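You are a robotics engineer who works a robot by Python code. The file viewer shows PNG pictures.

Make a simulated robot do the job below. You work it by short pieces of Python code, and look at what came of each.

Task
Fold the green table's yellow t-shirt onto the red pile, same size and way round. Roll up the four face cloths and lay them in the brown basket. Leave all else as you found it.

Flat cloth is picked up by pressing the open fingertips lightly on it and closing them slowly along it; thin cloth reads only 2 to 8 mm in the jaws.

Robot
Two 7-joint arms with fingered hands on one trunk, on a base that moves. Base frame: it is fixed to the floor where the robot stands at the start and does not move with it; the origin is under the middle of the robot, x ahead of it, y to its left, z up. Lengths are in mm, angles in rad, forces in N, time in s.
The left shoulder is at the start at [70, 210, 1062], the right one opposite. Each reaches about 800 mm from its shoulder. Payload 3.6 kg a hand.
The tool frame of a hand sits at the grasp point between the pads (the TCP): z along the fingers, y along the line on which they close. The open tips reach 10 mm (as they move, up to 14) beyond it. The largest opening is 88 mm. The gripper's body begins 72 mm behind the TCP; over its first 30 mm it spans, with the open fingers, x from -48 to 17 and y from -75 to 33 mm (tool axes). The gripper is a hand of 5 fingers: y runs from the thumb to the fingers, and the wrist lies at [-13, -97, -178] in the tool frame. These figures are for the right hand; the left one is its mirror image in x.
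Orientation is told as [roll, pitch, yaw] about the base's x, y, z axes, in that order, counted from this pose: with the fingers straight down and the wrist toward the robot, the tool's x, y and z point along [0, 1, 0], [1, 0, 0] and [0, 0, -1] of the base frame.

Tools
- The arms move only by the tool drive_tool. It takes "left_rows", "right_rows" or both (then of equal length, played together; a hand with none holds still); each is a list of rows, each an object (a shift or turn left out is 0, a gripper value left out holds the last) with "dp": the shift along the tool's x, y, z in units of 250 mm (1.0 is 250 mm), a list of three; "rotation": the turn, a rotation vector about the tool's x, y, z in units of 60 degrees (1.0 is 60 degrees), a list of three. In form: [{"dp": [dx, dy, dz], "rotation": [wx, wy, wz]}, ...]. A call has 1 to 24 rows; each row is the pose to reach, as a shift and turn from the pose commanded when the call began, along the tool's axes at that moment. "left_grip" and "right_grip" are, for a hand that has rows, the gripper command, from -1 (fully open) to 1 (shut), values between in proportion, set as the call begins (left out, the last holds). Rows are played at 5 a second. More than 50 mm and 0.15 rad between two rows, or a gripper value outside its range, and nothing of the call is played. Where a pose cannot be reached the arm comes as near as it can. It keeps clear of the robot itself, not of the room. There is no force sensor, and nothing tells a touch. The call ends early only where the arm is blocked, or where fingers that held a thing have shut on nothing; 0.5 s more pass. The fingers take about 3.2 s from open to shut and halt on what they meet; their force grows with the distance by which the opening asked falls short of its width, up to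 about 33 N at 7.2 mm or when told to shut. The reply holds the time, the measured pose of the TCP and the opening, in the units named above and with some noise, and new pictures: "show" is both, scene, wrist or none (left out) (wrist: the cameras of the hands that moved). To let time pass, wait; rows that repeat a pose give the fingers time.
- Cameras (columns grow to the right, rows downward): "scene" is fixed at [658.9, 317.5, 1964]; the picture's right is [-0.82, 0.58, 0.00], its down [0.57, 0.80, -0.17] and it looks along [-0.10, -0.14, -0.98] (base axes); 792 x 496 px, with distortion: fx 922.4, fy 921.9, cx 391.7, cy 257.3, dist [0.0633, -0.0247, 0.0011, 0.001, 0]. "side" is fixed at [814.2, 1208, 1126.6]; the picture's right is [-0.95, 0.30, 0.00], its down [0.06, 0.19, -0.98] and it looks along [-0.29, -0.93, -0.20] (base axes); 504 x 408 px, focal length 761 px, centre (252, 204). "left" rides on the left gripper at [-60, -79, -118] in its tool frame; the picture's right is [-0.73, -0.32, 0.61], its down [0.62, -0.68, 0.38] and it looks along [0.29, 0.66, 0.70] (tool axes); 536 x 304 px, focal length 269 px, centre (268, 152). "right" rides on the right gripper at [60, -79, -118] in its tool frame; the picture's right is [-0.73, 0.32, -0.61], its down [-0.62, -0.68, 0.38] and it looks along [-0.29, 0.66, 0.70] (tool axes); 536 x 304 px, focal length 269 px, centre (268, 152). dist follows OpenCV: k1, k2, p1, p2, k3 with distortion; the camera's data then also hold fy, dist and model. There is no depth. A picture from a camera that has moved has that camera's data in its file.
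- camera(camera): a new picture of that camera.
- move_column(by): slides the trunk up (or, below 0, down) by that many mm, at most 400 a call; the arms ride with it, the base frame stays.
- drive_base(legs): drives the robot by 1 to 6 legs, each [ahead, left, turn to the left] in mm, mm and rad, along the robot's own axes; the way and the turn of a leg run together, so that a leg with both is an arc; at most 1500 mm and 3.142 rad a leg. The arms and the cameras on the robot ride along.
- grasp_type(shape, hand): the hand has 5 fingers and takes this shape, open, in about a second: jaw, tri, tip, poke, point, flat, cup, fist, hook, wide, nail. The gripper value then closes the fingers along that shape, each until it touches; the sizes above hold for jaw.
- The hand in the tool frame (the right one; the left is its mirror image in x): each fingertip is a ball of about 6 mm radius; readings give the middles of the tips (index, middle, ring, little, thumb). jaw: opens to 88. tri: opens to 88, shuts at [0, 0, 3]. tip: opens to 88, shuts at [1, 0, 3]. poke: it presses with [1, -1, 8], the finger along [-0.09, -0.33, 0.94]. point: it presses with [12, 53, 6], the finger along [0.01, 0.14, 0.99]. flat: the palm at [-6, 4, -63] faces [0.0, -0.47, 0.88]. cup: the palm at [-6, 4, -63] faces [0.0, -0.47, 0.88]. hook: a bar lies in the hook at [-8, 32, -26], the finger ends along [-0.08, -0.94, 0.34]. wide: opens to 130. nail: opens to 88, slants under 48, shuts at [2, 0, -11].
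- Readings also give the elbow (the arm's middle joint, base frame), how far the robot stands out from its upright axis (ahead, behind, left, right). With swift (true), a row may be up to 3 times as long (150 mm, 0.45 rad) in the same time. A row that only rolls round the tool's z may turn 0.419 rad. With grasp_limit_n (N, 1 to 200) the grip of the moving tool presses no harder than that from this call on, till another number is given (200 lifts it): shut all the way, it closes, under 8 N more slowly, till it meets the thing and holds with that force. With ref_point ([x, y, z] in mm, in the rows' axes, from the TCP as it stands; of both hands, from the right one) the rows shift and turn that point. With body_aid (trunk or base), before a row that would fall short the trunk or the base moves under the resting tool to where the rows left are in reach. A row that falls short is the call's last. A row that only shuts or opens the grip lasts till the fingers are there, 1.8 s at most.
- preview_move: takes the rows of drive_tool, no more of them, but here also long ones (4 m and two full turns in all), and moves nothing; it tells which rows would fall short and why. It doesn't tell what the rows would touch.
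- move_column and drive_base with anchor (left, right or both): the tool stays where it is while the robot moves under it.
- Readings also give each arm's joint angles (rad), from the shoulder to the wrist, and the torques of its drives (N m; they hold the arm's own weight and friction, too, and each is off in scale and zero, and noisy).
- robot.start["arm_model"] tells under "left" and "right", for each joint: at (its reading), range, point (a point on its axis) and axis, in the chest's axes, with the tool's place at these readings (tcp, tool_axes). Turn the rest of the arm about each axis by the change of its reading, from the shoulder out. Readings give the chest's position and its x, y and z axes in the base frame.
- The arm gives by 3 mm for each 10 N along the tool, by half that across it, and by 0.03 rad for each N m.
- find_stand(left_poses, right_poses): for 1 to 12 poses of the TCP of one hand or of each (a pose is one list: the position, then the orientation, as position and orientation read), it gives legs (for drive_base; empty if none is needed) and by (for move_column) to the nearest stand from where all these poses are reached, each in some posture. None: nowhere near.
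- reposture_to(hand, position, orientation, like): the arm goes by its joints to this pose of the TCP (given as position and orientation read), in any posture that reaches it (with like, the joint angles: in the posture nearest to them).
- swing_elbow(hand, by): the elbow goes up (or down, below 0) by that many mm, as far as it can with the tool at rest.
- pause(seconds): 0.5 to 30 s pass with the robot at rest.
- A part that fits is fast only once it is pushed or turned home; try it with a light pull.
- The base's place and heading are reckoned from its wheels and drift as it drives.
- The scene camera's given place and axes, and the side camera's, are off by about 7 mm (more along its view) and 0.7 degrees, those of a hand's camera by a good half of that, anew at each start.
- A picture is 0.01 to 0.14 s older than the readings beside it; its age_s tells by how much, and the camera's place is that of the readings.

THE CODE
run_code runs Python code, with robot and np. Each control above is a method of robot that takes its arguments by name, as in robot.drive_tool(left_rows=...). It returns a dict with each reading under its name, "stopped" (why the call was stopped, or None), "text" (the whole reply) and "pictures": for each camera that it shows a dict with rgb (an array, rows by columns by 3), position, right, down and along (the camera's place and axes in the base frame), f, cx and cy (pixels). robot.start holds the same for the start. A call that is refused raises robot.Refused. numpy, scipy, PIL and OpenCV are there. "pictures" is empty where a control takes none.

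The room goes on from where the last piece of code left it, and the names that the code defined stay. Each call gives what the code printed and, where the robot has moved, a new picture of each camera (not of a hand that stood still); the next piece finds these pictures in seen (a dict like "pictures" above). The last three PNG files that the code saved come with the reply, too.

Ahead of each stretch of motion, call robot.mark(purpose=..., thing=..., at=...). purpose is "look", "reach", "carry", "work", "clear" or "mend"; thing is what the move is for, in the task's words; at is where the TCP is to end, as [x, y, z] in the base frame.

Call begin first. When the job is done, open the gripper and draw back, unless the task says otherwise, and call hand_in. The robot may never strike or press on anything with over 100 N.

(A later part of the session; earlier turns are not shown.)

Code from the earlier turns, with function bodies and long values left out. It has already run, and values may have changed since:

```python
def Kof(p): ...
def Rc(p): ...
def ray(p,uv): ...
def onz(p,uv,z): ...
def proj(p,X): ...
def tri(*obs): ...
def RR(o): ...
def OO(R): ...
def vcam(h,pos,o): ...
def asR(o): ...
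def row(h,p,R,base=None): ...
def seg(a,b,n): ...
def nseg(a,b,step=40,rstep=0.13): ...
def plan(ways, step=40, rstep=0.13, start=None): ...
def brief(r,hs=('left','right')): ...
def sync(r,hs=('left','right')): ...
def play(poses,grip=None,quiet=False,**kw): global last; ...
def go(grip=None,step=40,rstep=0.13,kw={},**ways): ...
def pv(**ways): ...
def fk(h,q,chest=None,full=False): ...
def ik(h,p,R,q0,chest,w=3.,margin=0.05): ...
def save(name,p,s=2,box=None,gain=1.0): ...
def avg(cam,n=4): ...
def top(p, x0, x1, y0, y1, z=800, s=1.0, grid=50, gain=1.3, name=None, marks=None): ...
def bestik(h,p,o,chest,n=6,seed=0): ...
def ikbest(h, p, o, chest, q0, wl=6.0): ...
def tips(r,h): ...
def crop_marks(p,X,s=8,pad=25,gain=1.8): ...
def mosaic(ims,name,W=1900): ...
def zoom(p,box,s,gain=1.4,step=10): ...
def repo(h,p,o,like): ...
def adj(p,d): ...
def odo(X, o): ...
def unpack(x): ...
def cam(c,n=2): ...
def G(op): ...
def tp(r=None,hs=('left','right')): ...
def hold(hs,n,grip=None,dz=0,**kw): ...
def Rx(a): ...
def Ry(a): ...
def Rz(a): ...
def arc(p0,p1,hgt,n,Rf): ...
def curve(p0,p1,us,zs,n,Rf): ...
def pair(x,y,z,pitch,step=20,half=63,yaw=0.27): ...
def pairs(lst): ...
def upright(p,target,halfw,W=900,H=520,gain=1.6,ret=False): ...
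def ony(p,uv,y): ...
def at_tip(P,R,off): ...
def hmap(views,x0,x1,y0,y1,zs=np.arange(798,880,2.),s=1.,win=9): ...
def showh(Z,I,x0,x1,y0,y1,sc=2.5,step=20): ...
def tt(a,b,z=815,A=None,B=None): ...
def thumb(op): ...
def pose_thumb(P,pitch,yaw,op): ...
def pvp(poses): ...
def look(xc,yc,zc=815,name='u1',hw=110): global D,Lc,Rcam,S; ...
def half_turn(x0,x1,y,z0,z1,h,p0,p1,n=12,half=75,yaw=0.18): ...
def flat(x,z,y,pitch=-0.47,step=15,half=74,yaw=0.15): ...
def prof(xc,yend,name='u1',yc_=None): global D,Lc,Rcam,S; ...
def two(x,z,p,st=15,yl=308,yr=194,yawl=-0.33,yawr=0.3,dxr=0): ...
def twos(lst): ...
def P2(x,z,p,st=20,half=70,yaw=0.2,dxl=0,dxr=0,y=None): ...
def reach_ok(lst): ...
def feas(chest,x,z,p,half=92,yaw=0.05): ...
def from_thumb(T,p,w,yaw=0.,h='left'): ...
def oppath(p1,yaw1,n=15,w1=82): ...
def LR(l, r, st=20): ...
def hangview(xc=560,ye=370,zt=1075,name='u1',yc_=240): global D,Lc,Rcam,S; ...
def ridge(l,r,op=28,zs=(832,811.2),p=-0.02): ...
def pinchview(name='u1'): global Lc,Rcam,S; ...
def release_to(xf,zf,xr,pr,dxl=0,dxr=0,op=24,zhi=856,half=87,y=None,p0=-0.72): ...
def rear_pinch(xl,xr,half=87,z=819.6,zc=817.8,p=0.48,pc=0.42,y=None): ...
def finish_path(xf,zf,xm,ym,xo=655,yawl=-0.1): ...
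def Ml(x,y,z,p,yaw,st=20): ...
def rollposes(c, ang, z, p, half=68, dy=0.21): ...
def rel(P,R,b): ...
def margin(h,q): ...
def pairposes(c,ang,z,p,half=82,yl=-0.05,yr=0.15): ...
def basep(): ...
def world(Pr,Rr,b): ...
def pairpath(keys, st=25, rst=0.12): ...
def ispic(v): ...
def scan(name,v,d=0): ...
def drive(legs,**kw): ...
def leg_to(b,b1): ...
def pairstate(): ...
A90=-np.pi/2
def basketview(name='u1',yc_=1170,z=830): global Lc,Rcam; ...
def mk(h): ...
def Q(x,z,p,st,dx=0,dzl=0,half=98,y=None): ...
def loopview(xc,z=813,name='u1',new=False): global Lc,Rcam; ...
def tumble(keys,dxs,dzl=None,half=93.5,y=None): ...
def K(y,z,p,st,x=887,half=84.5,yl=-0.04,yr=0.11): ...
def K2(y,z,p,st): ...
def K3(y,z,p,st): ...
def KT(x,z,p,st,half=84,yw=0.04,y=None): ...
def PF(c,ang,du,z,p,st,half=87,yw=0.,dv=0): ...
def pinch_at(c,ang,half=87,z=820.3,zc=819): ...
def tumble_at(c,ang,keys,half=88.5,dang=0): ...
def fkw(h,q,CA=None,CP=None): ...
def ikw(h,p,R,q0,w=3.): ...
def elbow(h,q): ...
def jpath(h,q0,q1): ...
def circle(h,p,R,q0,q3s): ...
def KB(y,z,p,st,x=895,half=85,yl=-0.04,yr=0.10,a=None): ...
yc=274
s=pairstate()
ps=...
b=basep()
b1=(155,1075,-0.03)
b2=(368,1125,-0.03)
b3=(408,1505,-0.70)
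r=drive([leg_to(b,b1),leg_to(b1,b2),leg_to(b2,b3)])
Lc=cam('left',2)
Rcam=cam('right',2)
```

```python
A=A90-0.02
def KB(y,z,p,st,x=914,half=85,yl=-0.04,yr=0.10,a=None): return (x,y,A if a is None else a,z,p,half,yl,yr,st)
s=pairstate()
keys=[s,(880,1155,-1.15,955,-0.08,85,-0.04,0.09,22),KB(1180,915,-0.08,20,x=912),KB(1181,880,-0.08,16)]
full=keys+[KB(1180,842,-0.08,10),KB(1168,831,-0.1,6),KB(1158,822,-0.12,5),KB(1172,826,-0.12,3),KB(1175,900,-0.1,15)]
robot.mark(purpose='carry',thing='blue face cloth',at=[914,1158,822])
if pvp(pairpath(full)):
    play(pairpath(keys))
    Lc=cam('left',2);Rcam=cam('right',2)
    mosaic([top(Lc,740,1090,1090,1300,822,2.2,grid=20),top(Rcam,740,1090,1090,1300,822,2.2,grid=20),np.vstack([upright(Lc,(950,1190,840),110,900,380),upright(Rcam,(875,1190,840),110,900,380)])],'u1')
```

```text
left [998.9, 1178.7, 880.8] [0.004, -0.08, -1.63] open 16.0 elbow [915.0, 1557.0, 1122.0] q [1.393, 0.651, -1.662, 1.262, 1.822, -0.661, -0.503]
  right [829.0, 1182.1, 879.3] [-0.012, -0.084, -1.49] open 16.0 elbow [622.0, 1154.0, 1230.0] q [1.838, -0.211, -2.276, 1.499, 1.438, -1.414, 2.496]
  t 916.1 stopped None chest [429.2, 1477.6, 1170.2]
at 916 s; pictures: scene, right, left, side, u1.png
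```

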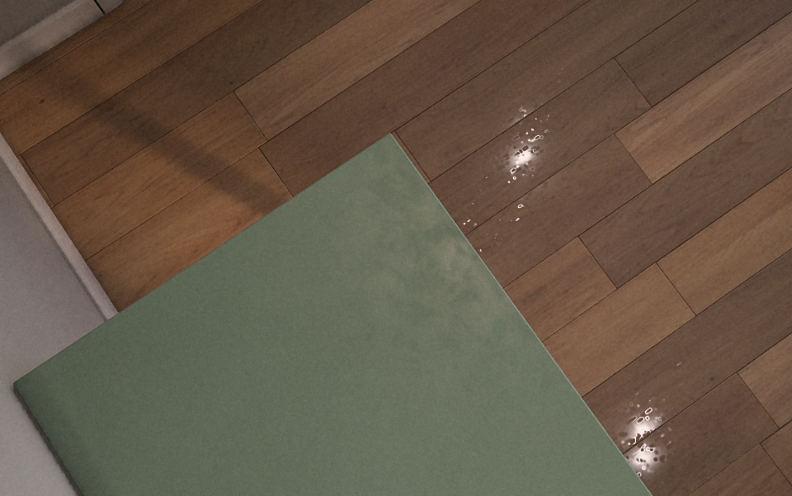

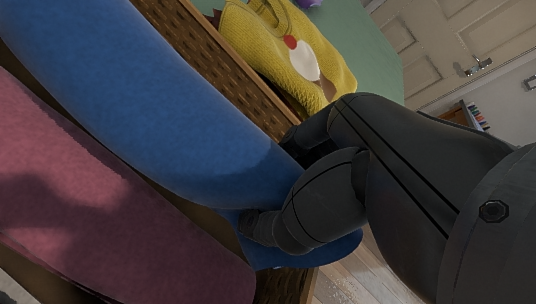

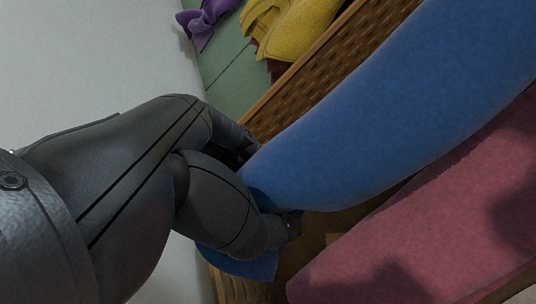

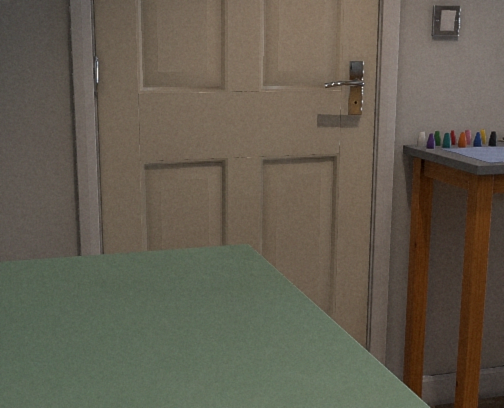

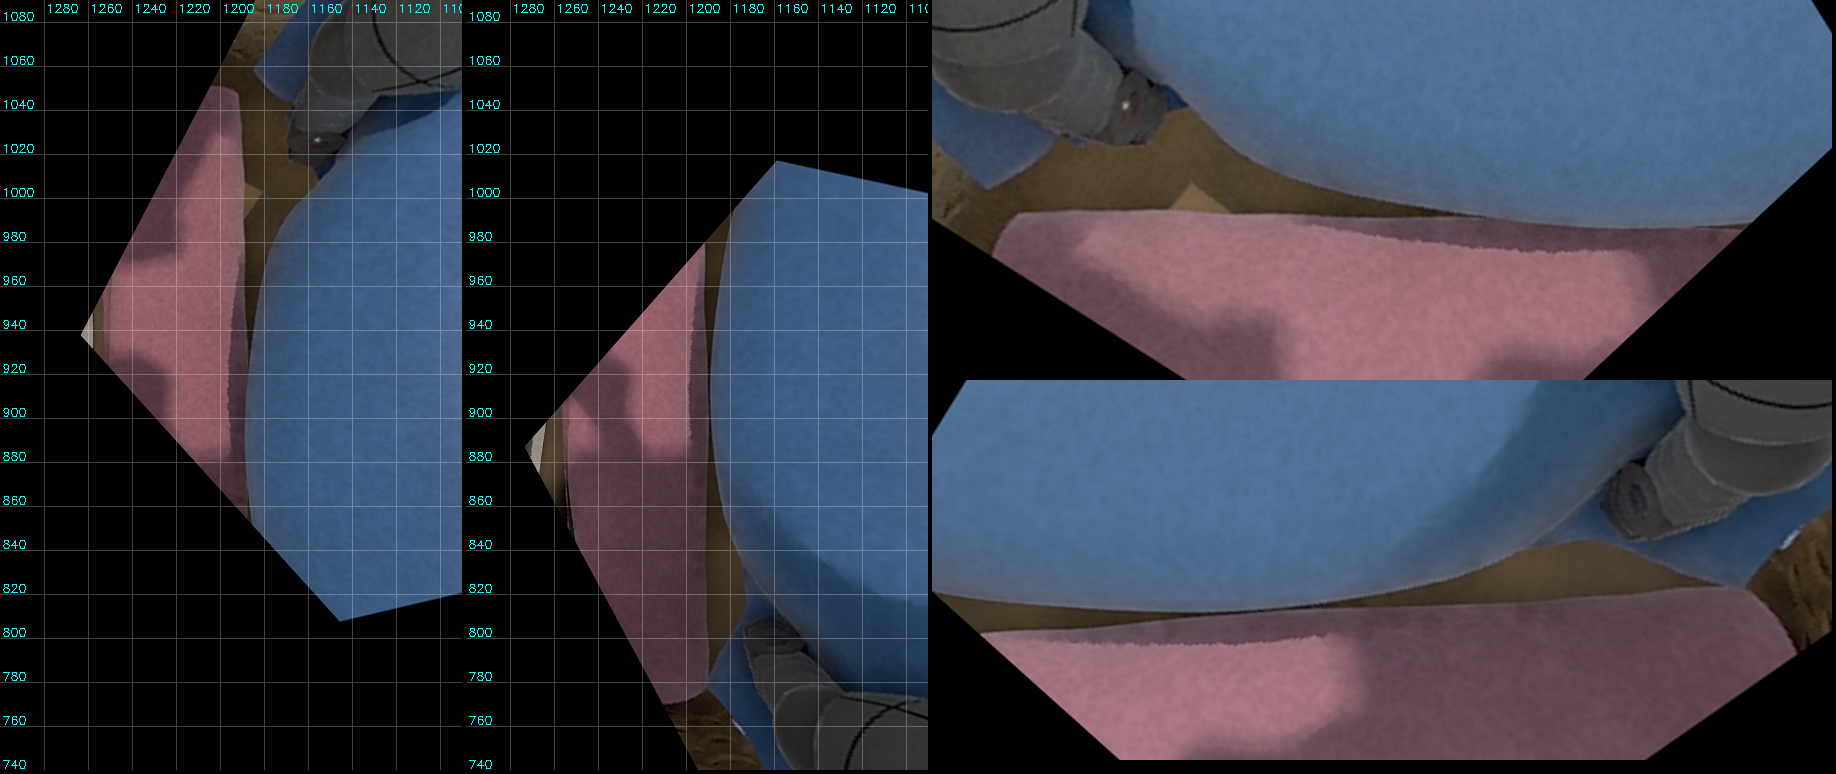

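```python
keys=[pairstate(),KB(1177,846,-0.08,12),KB(1165,833,-0.1,6),KB(1155,824,-0.12,5),KB(1150,820.5,-0.12,4)]
ps=pairpath(keys)
if pvp(ps):
    play(ps);tp()
    Lc=cam('left',2);Rcam=cam('right',2)
    mosaic([upright(Lc,(952,1170,820),110,940,560),upright(Rcam,(875,1170,820),110,940,560),top(Lc,740,1090,1060,1270,820,2.,grid=20),top(Rcam,740,1090,1060,1270,820,2.,grid=20)],'u1')
```

```text
left [999.0, 1147.7, 821.4] [0.005, -0.119, -1.632] open 16.0 elbow [897.1, 1519.0, 1077.0] q [1.241, 0.503, -1.58, 1.023, 1.881, -0.604, -0.695]
  right [828.9, 1150.8, 820.9] [-0.011, -0.119, -1.49] open 16.0 elbow [623.0, 1141.0, 1177.0] q [1.667, -0.182, -2.33, 1.396, 1.276, -1.403, 2.496]
  t 918.6 stopped None chest [428.9, 1477.5, 1168.6]
   left tool tips [[-4.7, 15.1, 3.5], [10.0, 12.2, 2.5], [23.3, 8.5, 0.2], [36.2, 9.9, -10.4], [-0.3, -14.7, 2.0]] 
      z bottoms [813.7 814.4 816.3 827.1 811.7] tq [15.47, 0.97, 4.37, 0.05, 0.13, 0.5, 0.01]
   right tool tips [[4.4, 13.4, 4.0], [-8.8, 13.8, 2.6], [-23.0, 8.6, 0.0], [-35.4, 10.6, -9.7], [-0.1, -15.0, 2.4]] 
      z bottoms [812.5 814.1 816.2 826.2 810.7] tq [12.28, 1.44, 3.23, -0.72, -0.3, -0.34, -0.06]
at 919 s; pictures: scene, right, left, side, u1.png
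```

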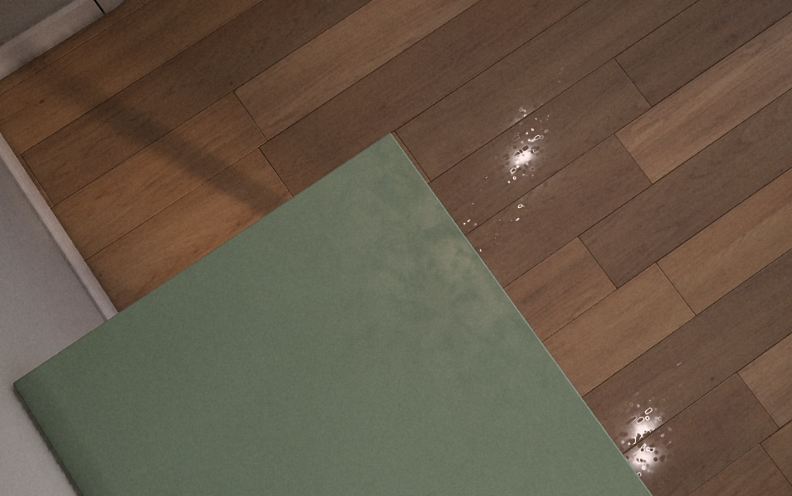

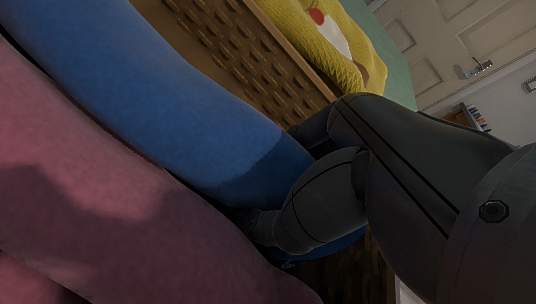

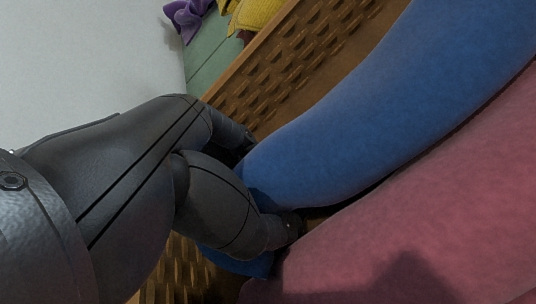

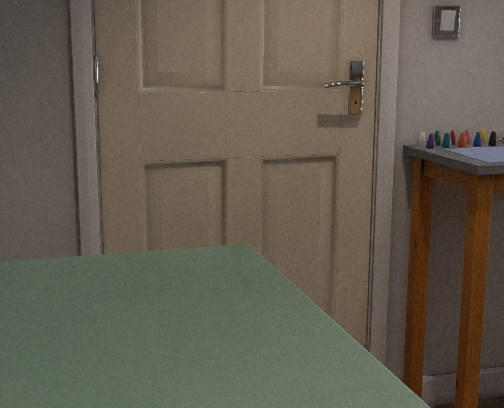

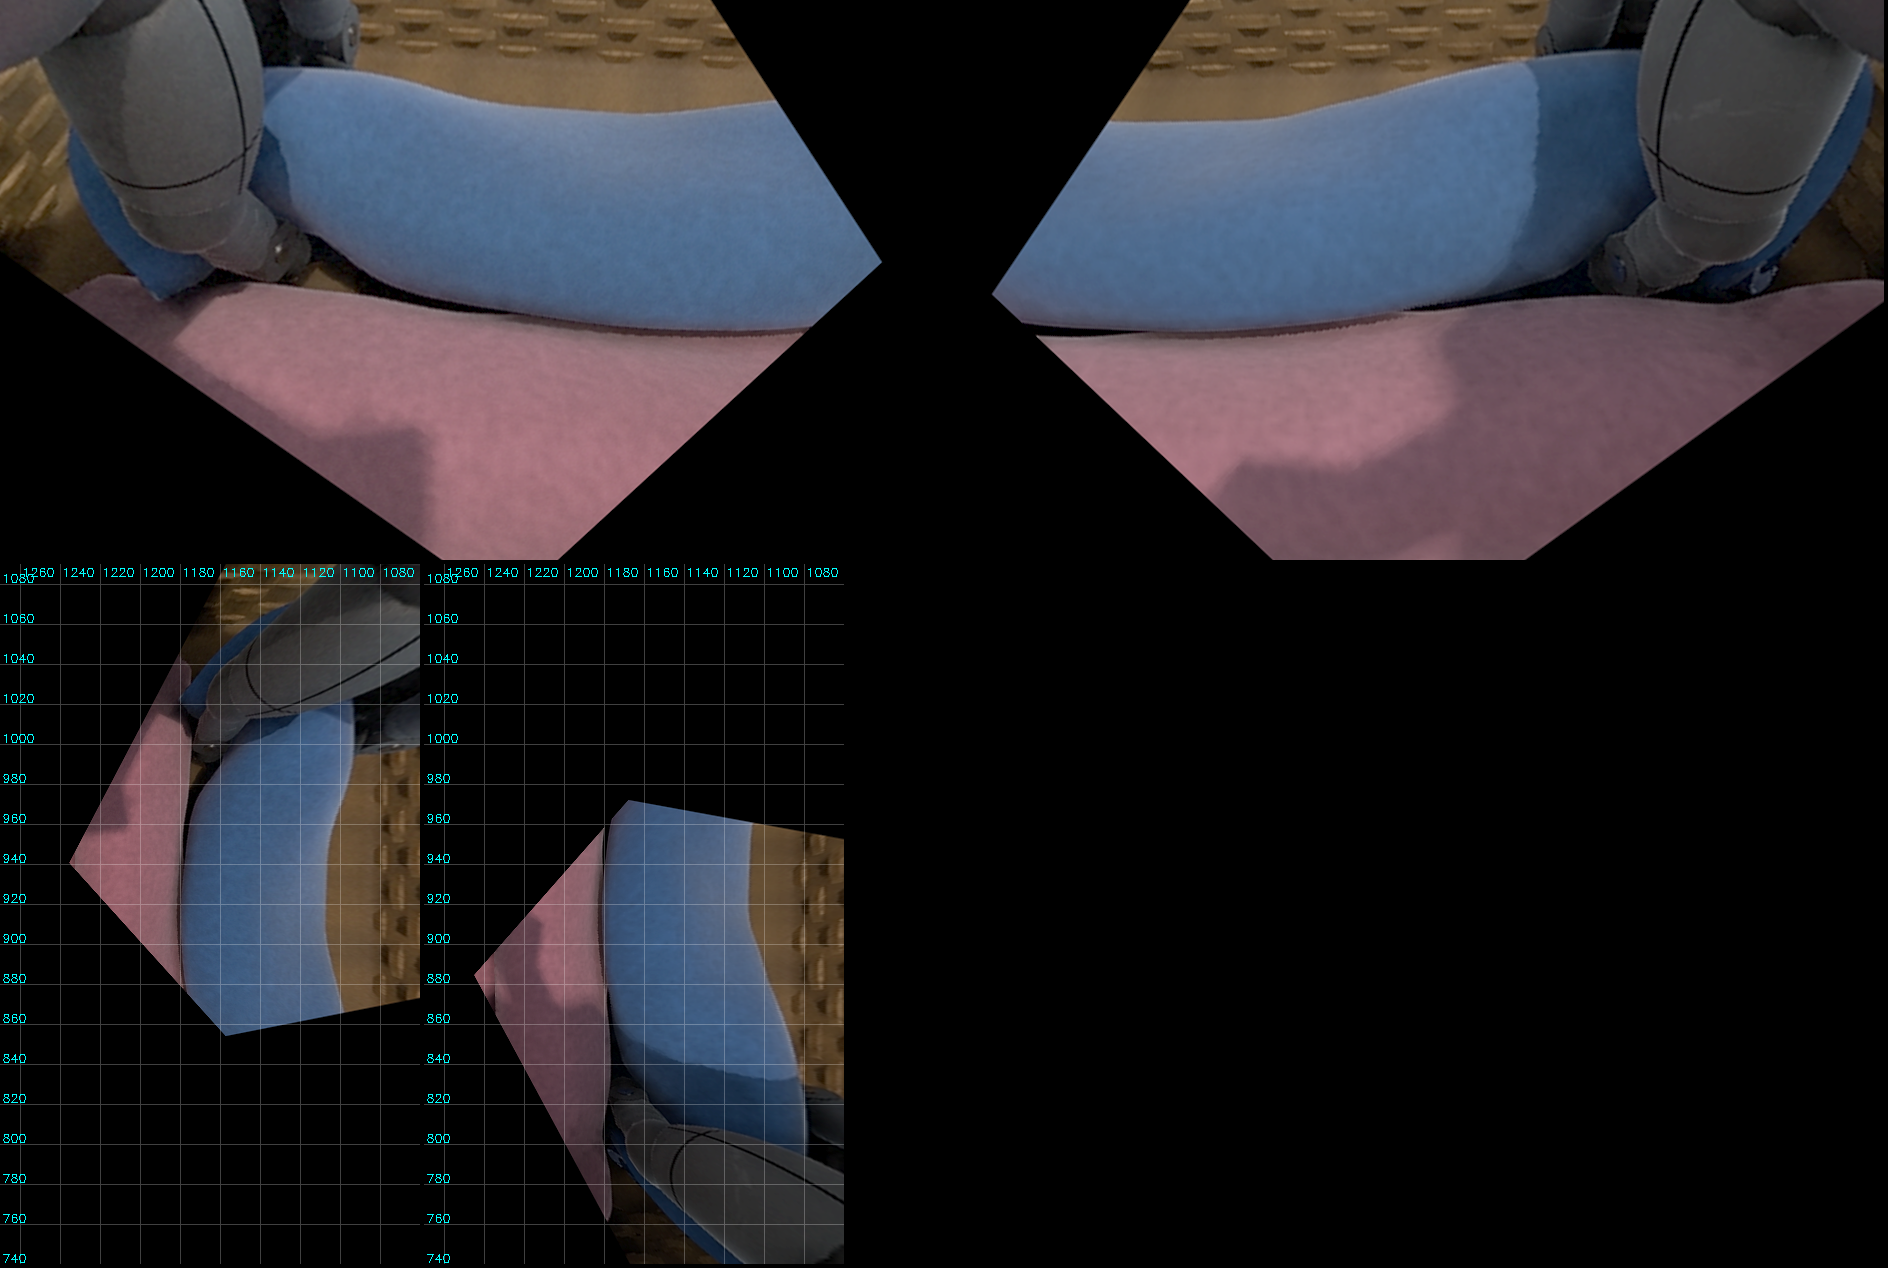

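```python
ps=pairpath([pairstate(),KB(1167,824.5,-0.12,2.4),KB(1173,826,-0.12,3)]);print(len(ps['left']))
robot.mark(purpose='clear',thing='blue face cloth',at=[905,1170,940])
if pvp(ps):
    play(ps,{'left':G(54),'right':G(54)});tp()
    Lc=cam('left',2);Rcam=cam('right',2)
    mosaic([upright(Lc,(952,1180,820),110,940,560),upright(Rcam,(875,1180,820),110,940,560),top(Lc,740,1090,1060,1270,825,2.,grid=20),top(Rcam,740,1090,1060,1270,825,2.,grid=20)],'u1')
```

```text
11
  left [999.4, 1170.4, 826.9] [0.005, -0.12, -1.632] open 53.8 elbow [905.0, 1543.0, 1087.0] q [1.253, 0.586, -1.613, 1.129, 1.88, -0.578, -0.668]
  right [828.3, 1173.9, 825.4] [-0.012, -0.119, -1.49] open 53.4 elbow [629.0, 1154.0, 1181.0] q [1.667, -0.229, -2.323, 1.4, 1.3, -1.426, 2.527]
  t 921.4 stopped None chest [429.1, 1477.7, 1172.8]
   left tool tips [[-4.9, 32.8, 3.2], [9.7, 32.7, 3.0], [22.4, 33.4, 1.2], [36.2, 35.2, -9.8], [0.0, -33.6, 2.2]] 
      z bottoms [821.6 821.9 823.8 835.  814.7] tq [14.77, 2.05, 4.82, -0.23, 0.2, 0.32, -0.08]
   right tool tips [[4.6, 33.5, 3.6], [-9.6, 33.2, 3.0], [-23.3, 32.7, 1.1], [-35.7, 34.8, -9.2], [0.6, -33.5, 3.3]] 
      z bottoms [819.7 820.5 822.5 833.1 812.1] tq [12.48, 0.49, 3.66, -1.17, -0.26, -0.42, -0.02]
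at 921 s; pictures: scene, right, left, side, u1.png
```

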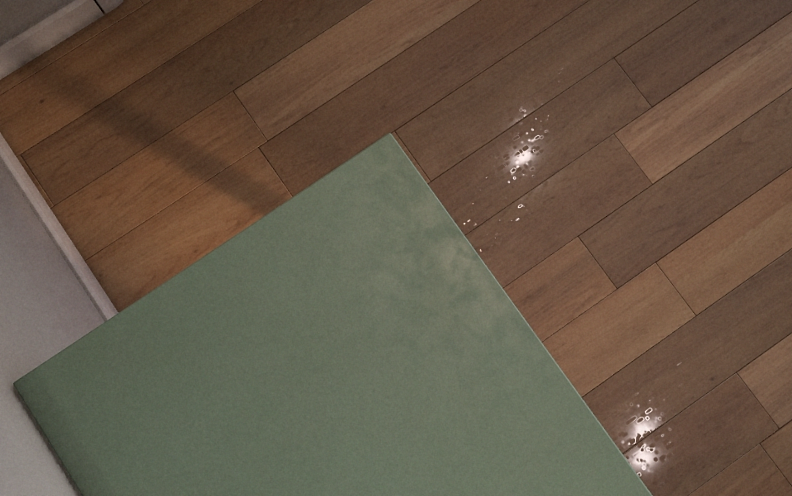

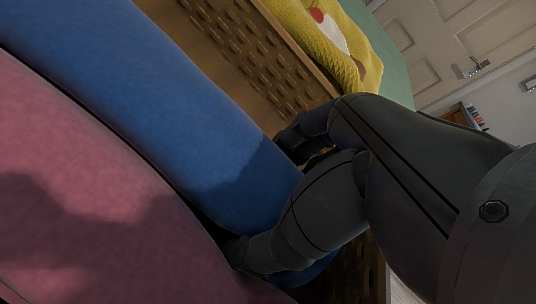

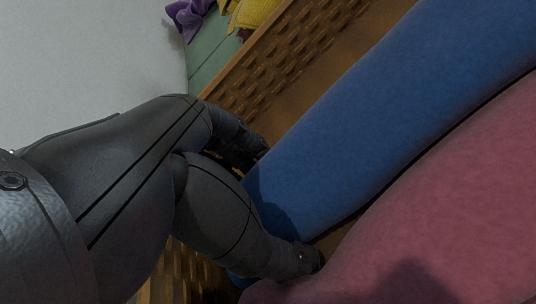

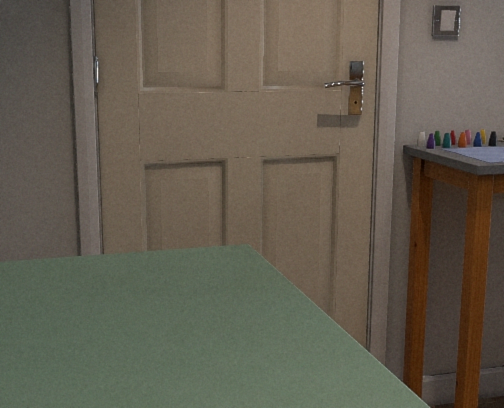

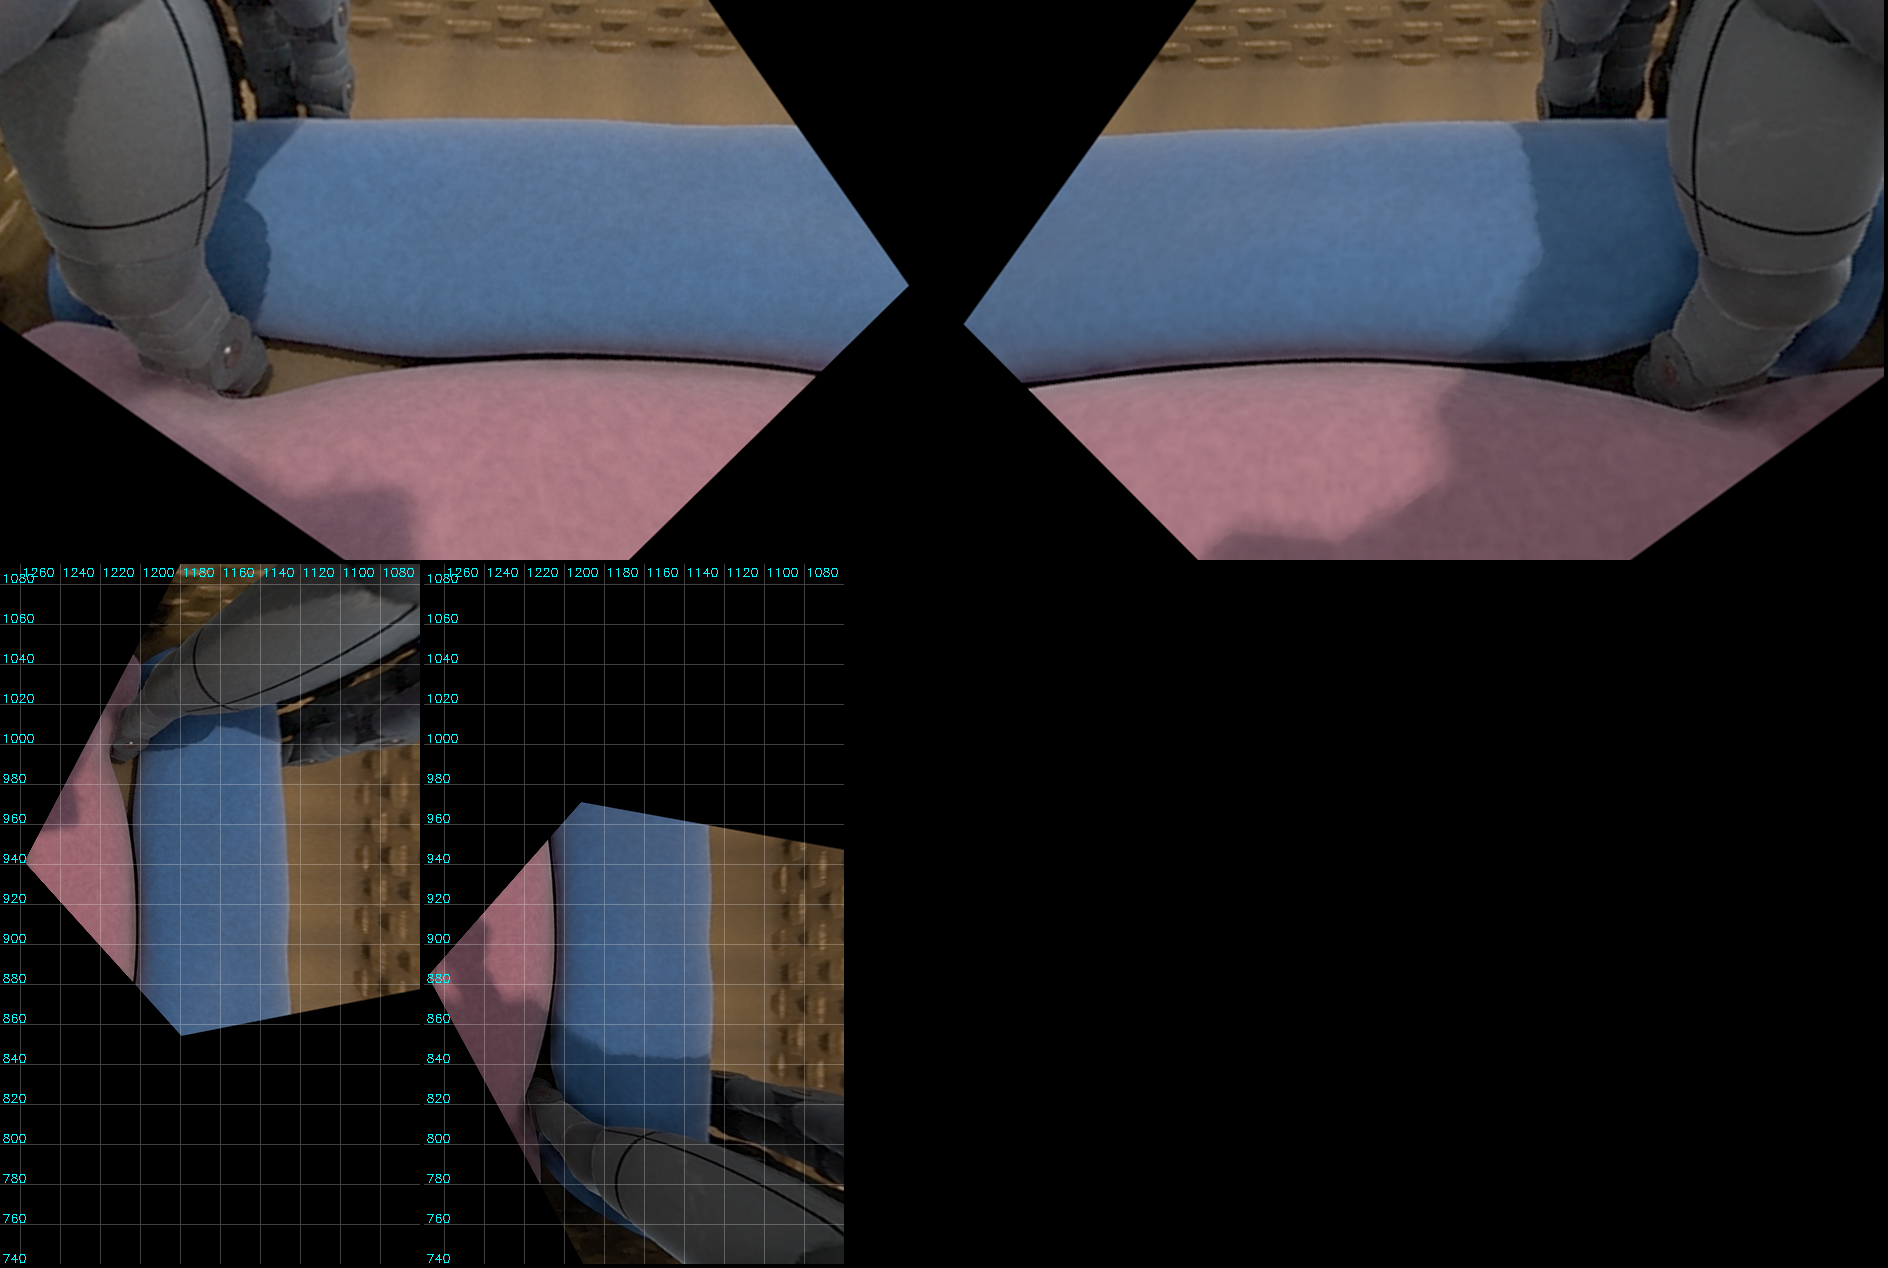

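```python
ps=pairpath([pairstate(),KB(1169,836,-0.11,4),KB(1169,860,-0.09,8),KB(1169,890,-0.08,15),KB(1175,950,-0.06,22,x=902)])
if pvp(ps):
    play(ps,{'left':G(63),'right':G(63)})
    Lc=cam('left',2);Rcam=cam('right',2)
    mosaic([top(Lc,740,1090,1040,1300,828,2.4,grid=20),top(Rcam,740,1090,1040,1300,828,2.4,grid=20)],'u1')
```

```text
left [987.2, 1172.6, 950.5] [0.0, -0.058, -1.63] open 64.0 elbow [919.0, 1559.0, 1158.0] q [1.534, 0.667, -1.66, 1.351, 1.794, -0.778, -0.358]
  right [816.9, 1176.0, 949.9] [-0.007, -0.059, -1.489] open 62.0 elbow [597.0, 1144.0, 1291.0] q [2.04, -0.131, -2.222, 1.637, 1.562, -1.408, 2.443]
  t 924.2 stopped None chest [428.9, 1477.5, 1169.8]
at 924 s; pictures: scene, right, left, side, u1.png
```

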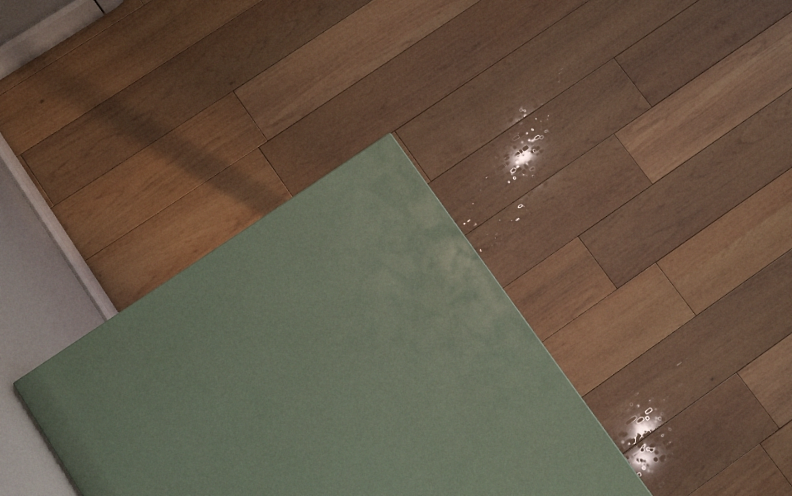

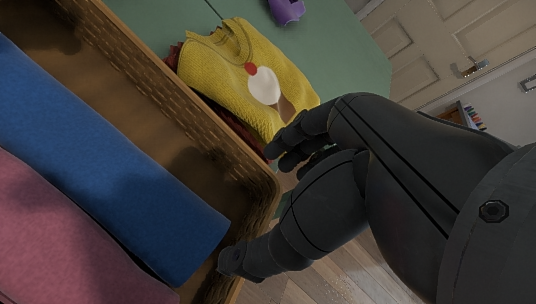

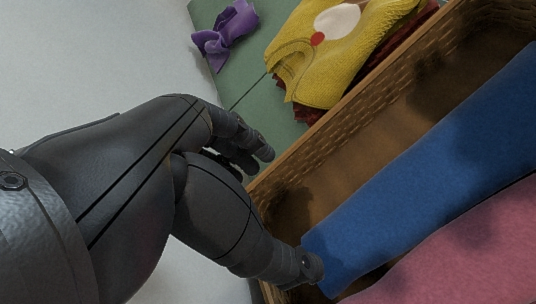

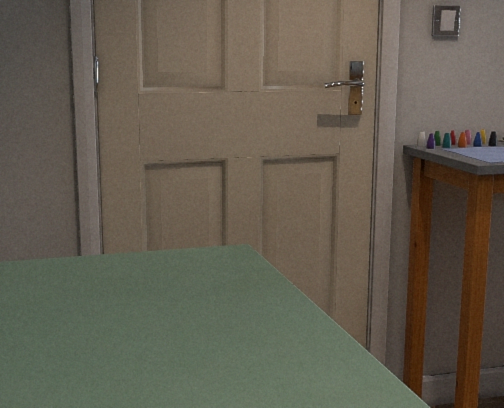

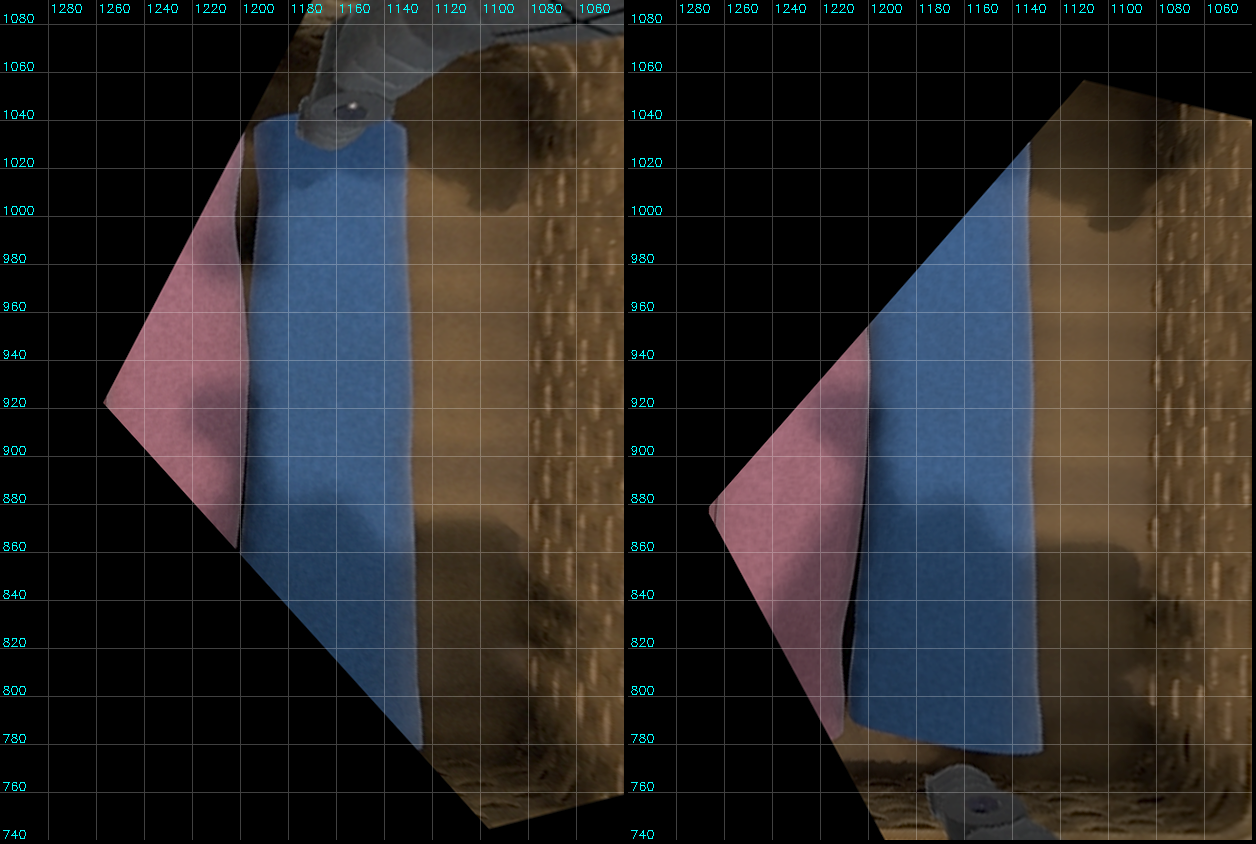

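```python
b=basep()
c=np.array(b[:2])+Rz(b[2])[:2,:2]@np.array([556,0])
ps=pairpath([pairstate(),(875,1152,-1.15,965,-0.06,88,-0.03,0.07,24),(c[0],c[1],b[2],975,-0.06,92,0.0,0.0,24)])
robot.mark(purpose='reach',thing='purple face cloth',at=[760,600,975])
if pvp(ps):
    play(ps,{'left':G(28),'right':G(28)})
    b=basep();b1=(385,1115,-0.03);b2=(225,1075,-0.03)
    r=drive([leg_to(b,b1),leg_to(b1,b2)]);brief(r)
    Lc=cam('left',6);Rcam=cam('right',6)
    mosaic([upright(Lc,(790,1170,825),100,940,600,gain=1.8),upright(Rcam,(790,1170,825),100,940,600,gain=1.8),top(Lc,720,1090,1000,1340,828,1.6,grid=20),top(Rcam,720,1090,1000,1340,828,1.6,grid=20)],'u1')
```

```text
left [910.2, 1193.7, 976.1] [0.0, -0.065, -0.696] open 27.7 elbow [916.0, 1550.0, 1206.0] q [1.733, 0.63, -1.836, 1.929, 0.908, -1.223, 1.48]
  right [791.9, 1053.7, 975.1] [0.0, -0.061, -0.696] open 28.1 elbow [459.0, 1008.0, 1278.0] q [2.028, 0.515, -2.203, 1.932, 1.012, -0.99, 1.669]
  t 927.2 stopped None chest [428.1, 1476.8, 1170.4]
base [225.4, 1075.5, -0.051] stopped None t 931.3
  left [783.6, 1137.2, 975.6] [0.0, -0.065, -0.051] open 27.7 elbow [574.0, 1425.0, 1206.0] q [1.733, 0.63, -1.836, 1.927, 0.908, -1.222, 1.48]
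  right [774.0, 954.3, 974.3] [0.0, -0.061, -0.052] open 28.5 elbow [535.0, 718.0, 1277.0] q [2.026, 0.513, -2.203, 1.929, 1.012, -0.988, 1.667]
  t 931.3 stopped None chest [228.3, 1073.4, 1170.3]
at 931 s; pictures: scene, right, left, side, u1.png
```

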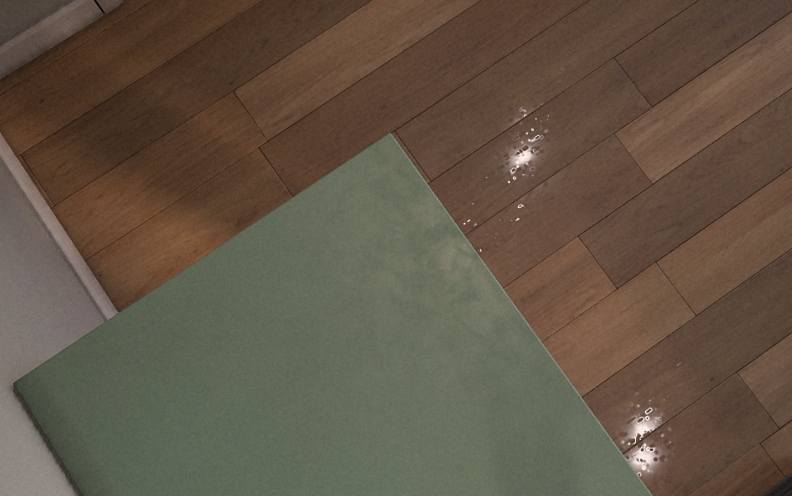

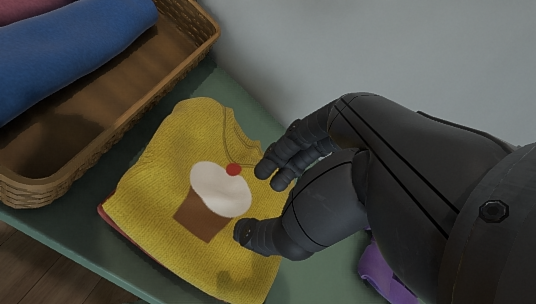

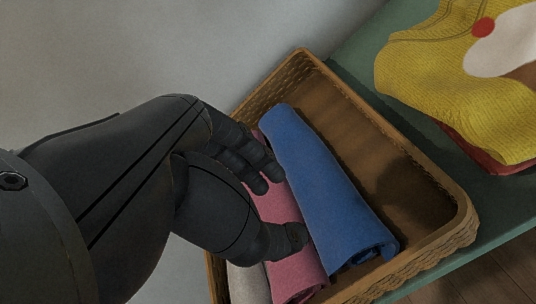

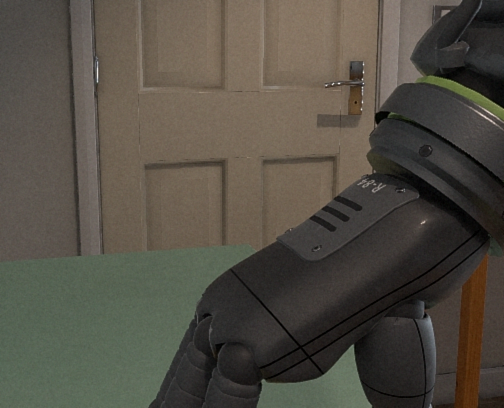

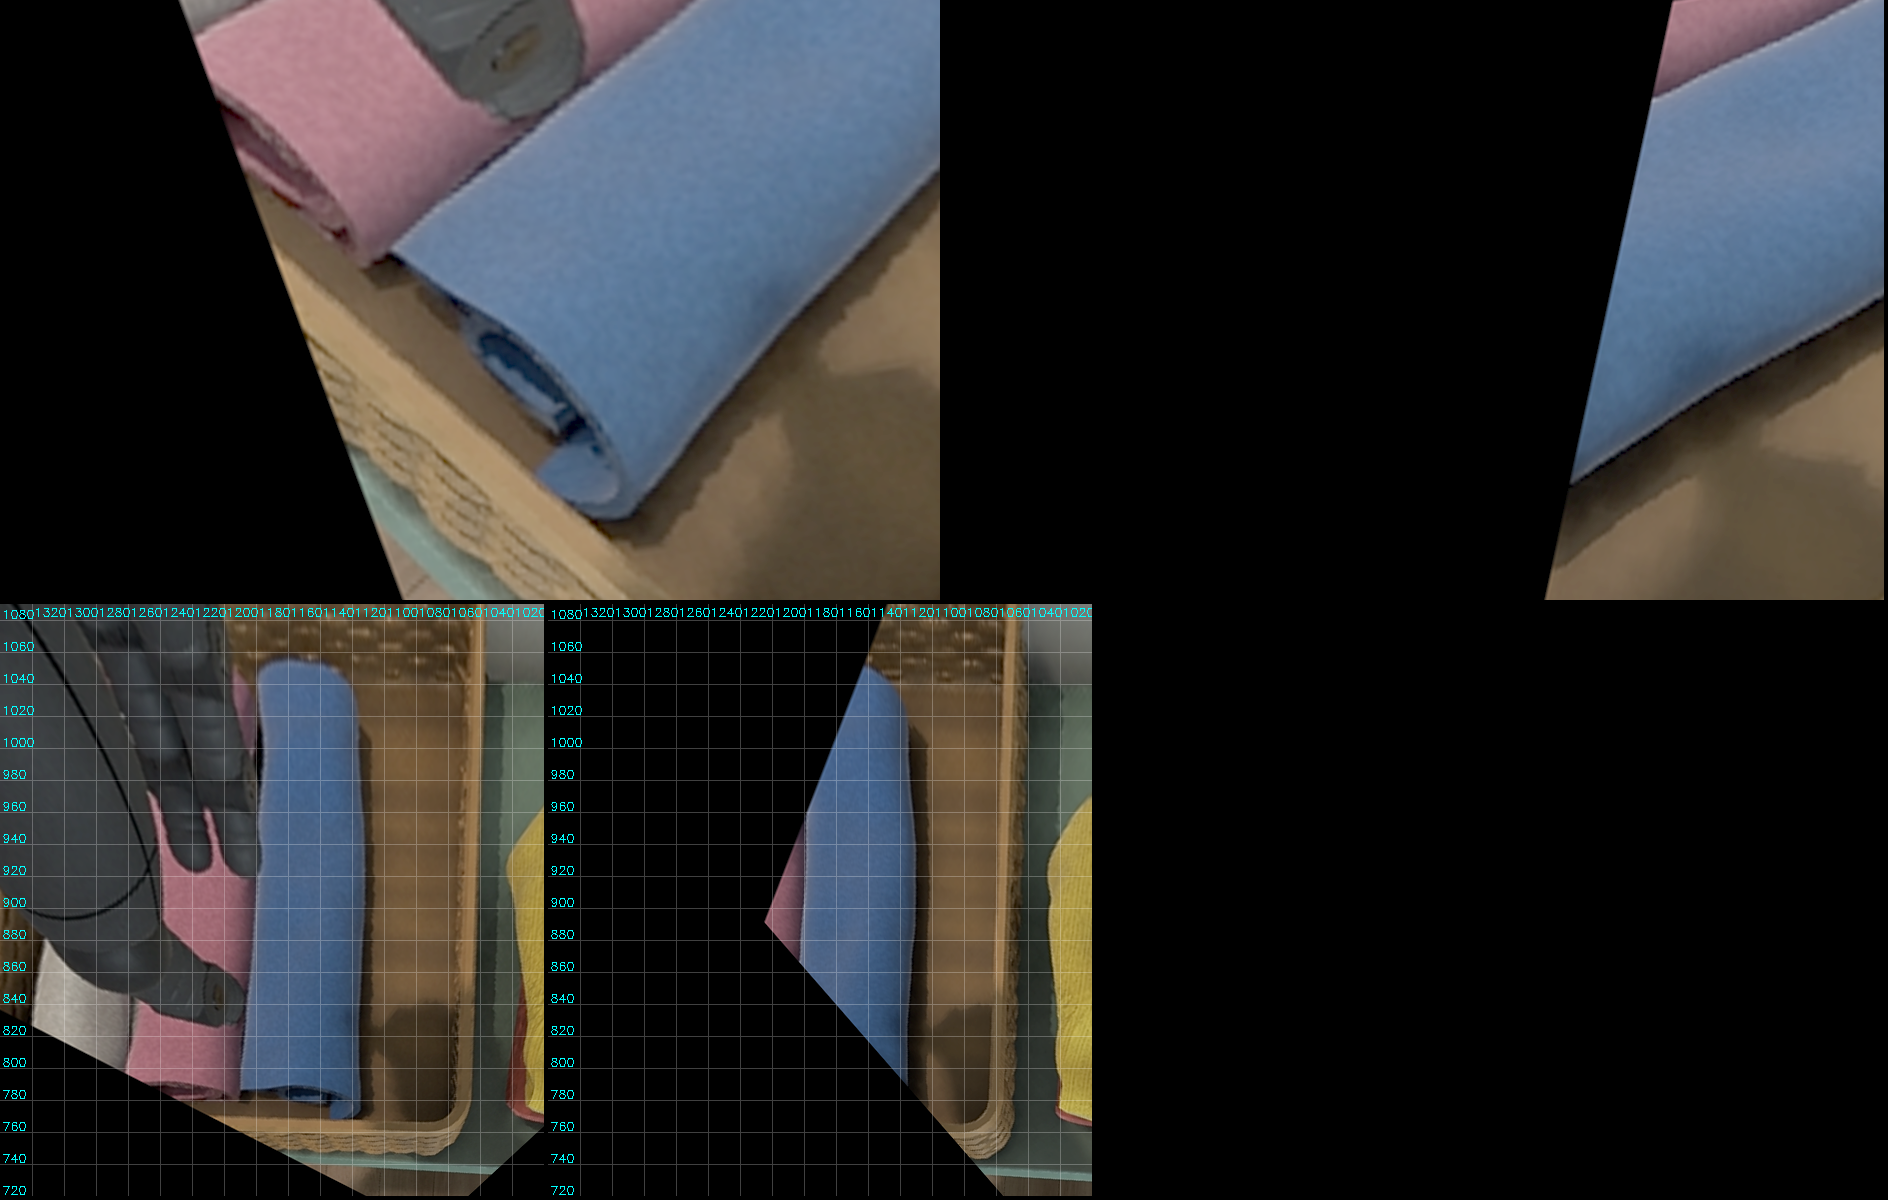

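```python
b=basep();b1=(165,960,-0.04);b2=(180,575,-0.04)
r=drive([leg_to(b,b1),leg_to(b1,b2)]);brief(r)
Lc=cam('left',6);Rcam=cam('right',6)
mosaic([top(Lc,800,1070,440,710,808,3.4,grid=20,gain=1.8),top(Rcam,800,1070,440,710,808,3.4,grid=20,gain=1.8)],'u1')
mosaic([upright(Lc,(930,575,815),135,940,700,gain=1.8),upright(Rcam,(930,575,815),135,940,700,gain=1.8)],'u2')
print(Lc['position'],Rcam['position'])
```

```text
base [180.5, 574.8, -0.037] stopped None t 935.1
  left [742.4, 644.8, 976.1] [0.0, -0.065, -0.038] open 27.7 elbow [529.0, 931.0, 1206.0] q [1.733, 0.63, -1.836, 1.929, 0.908, -1.222, 1.48]
  right [735.1, 461.6, 974.6] [0.002, -0.061, -0.04] open 28.5 elbow [499.0, 223.0, 1278.0] q [2.026, 0.513, -2.203, 1.93, 1.012, -0.988, 1.667]
  t 935.1 stopped None chest [187.9, 574.0, 1170.3]
[ 651.69  589.57 1090.04] [ 644.43  524.54 1091.16]
at 935 s; pictures: scene, right, left, side, u1.png, u2.png
```

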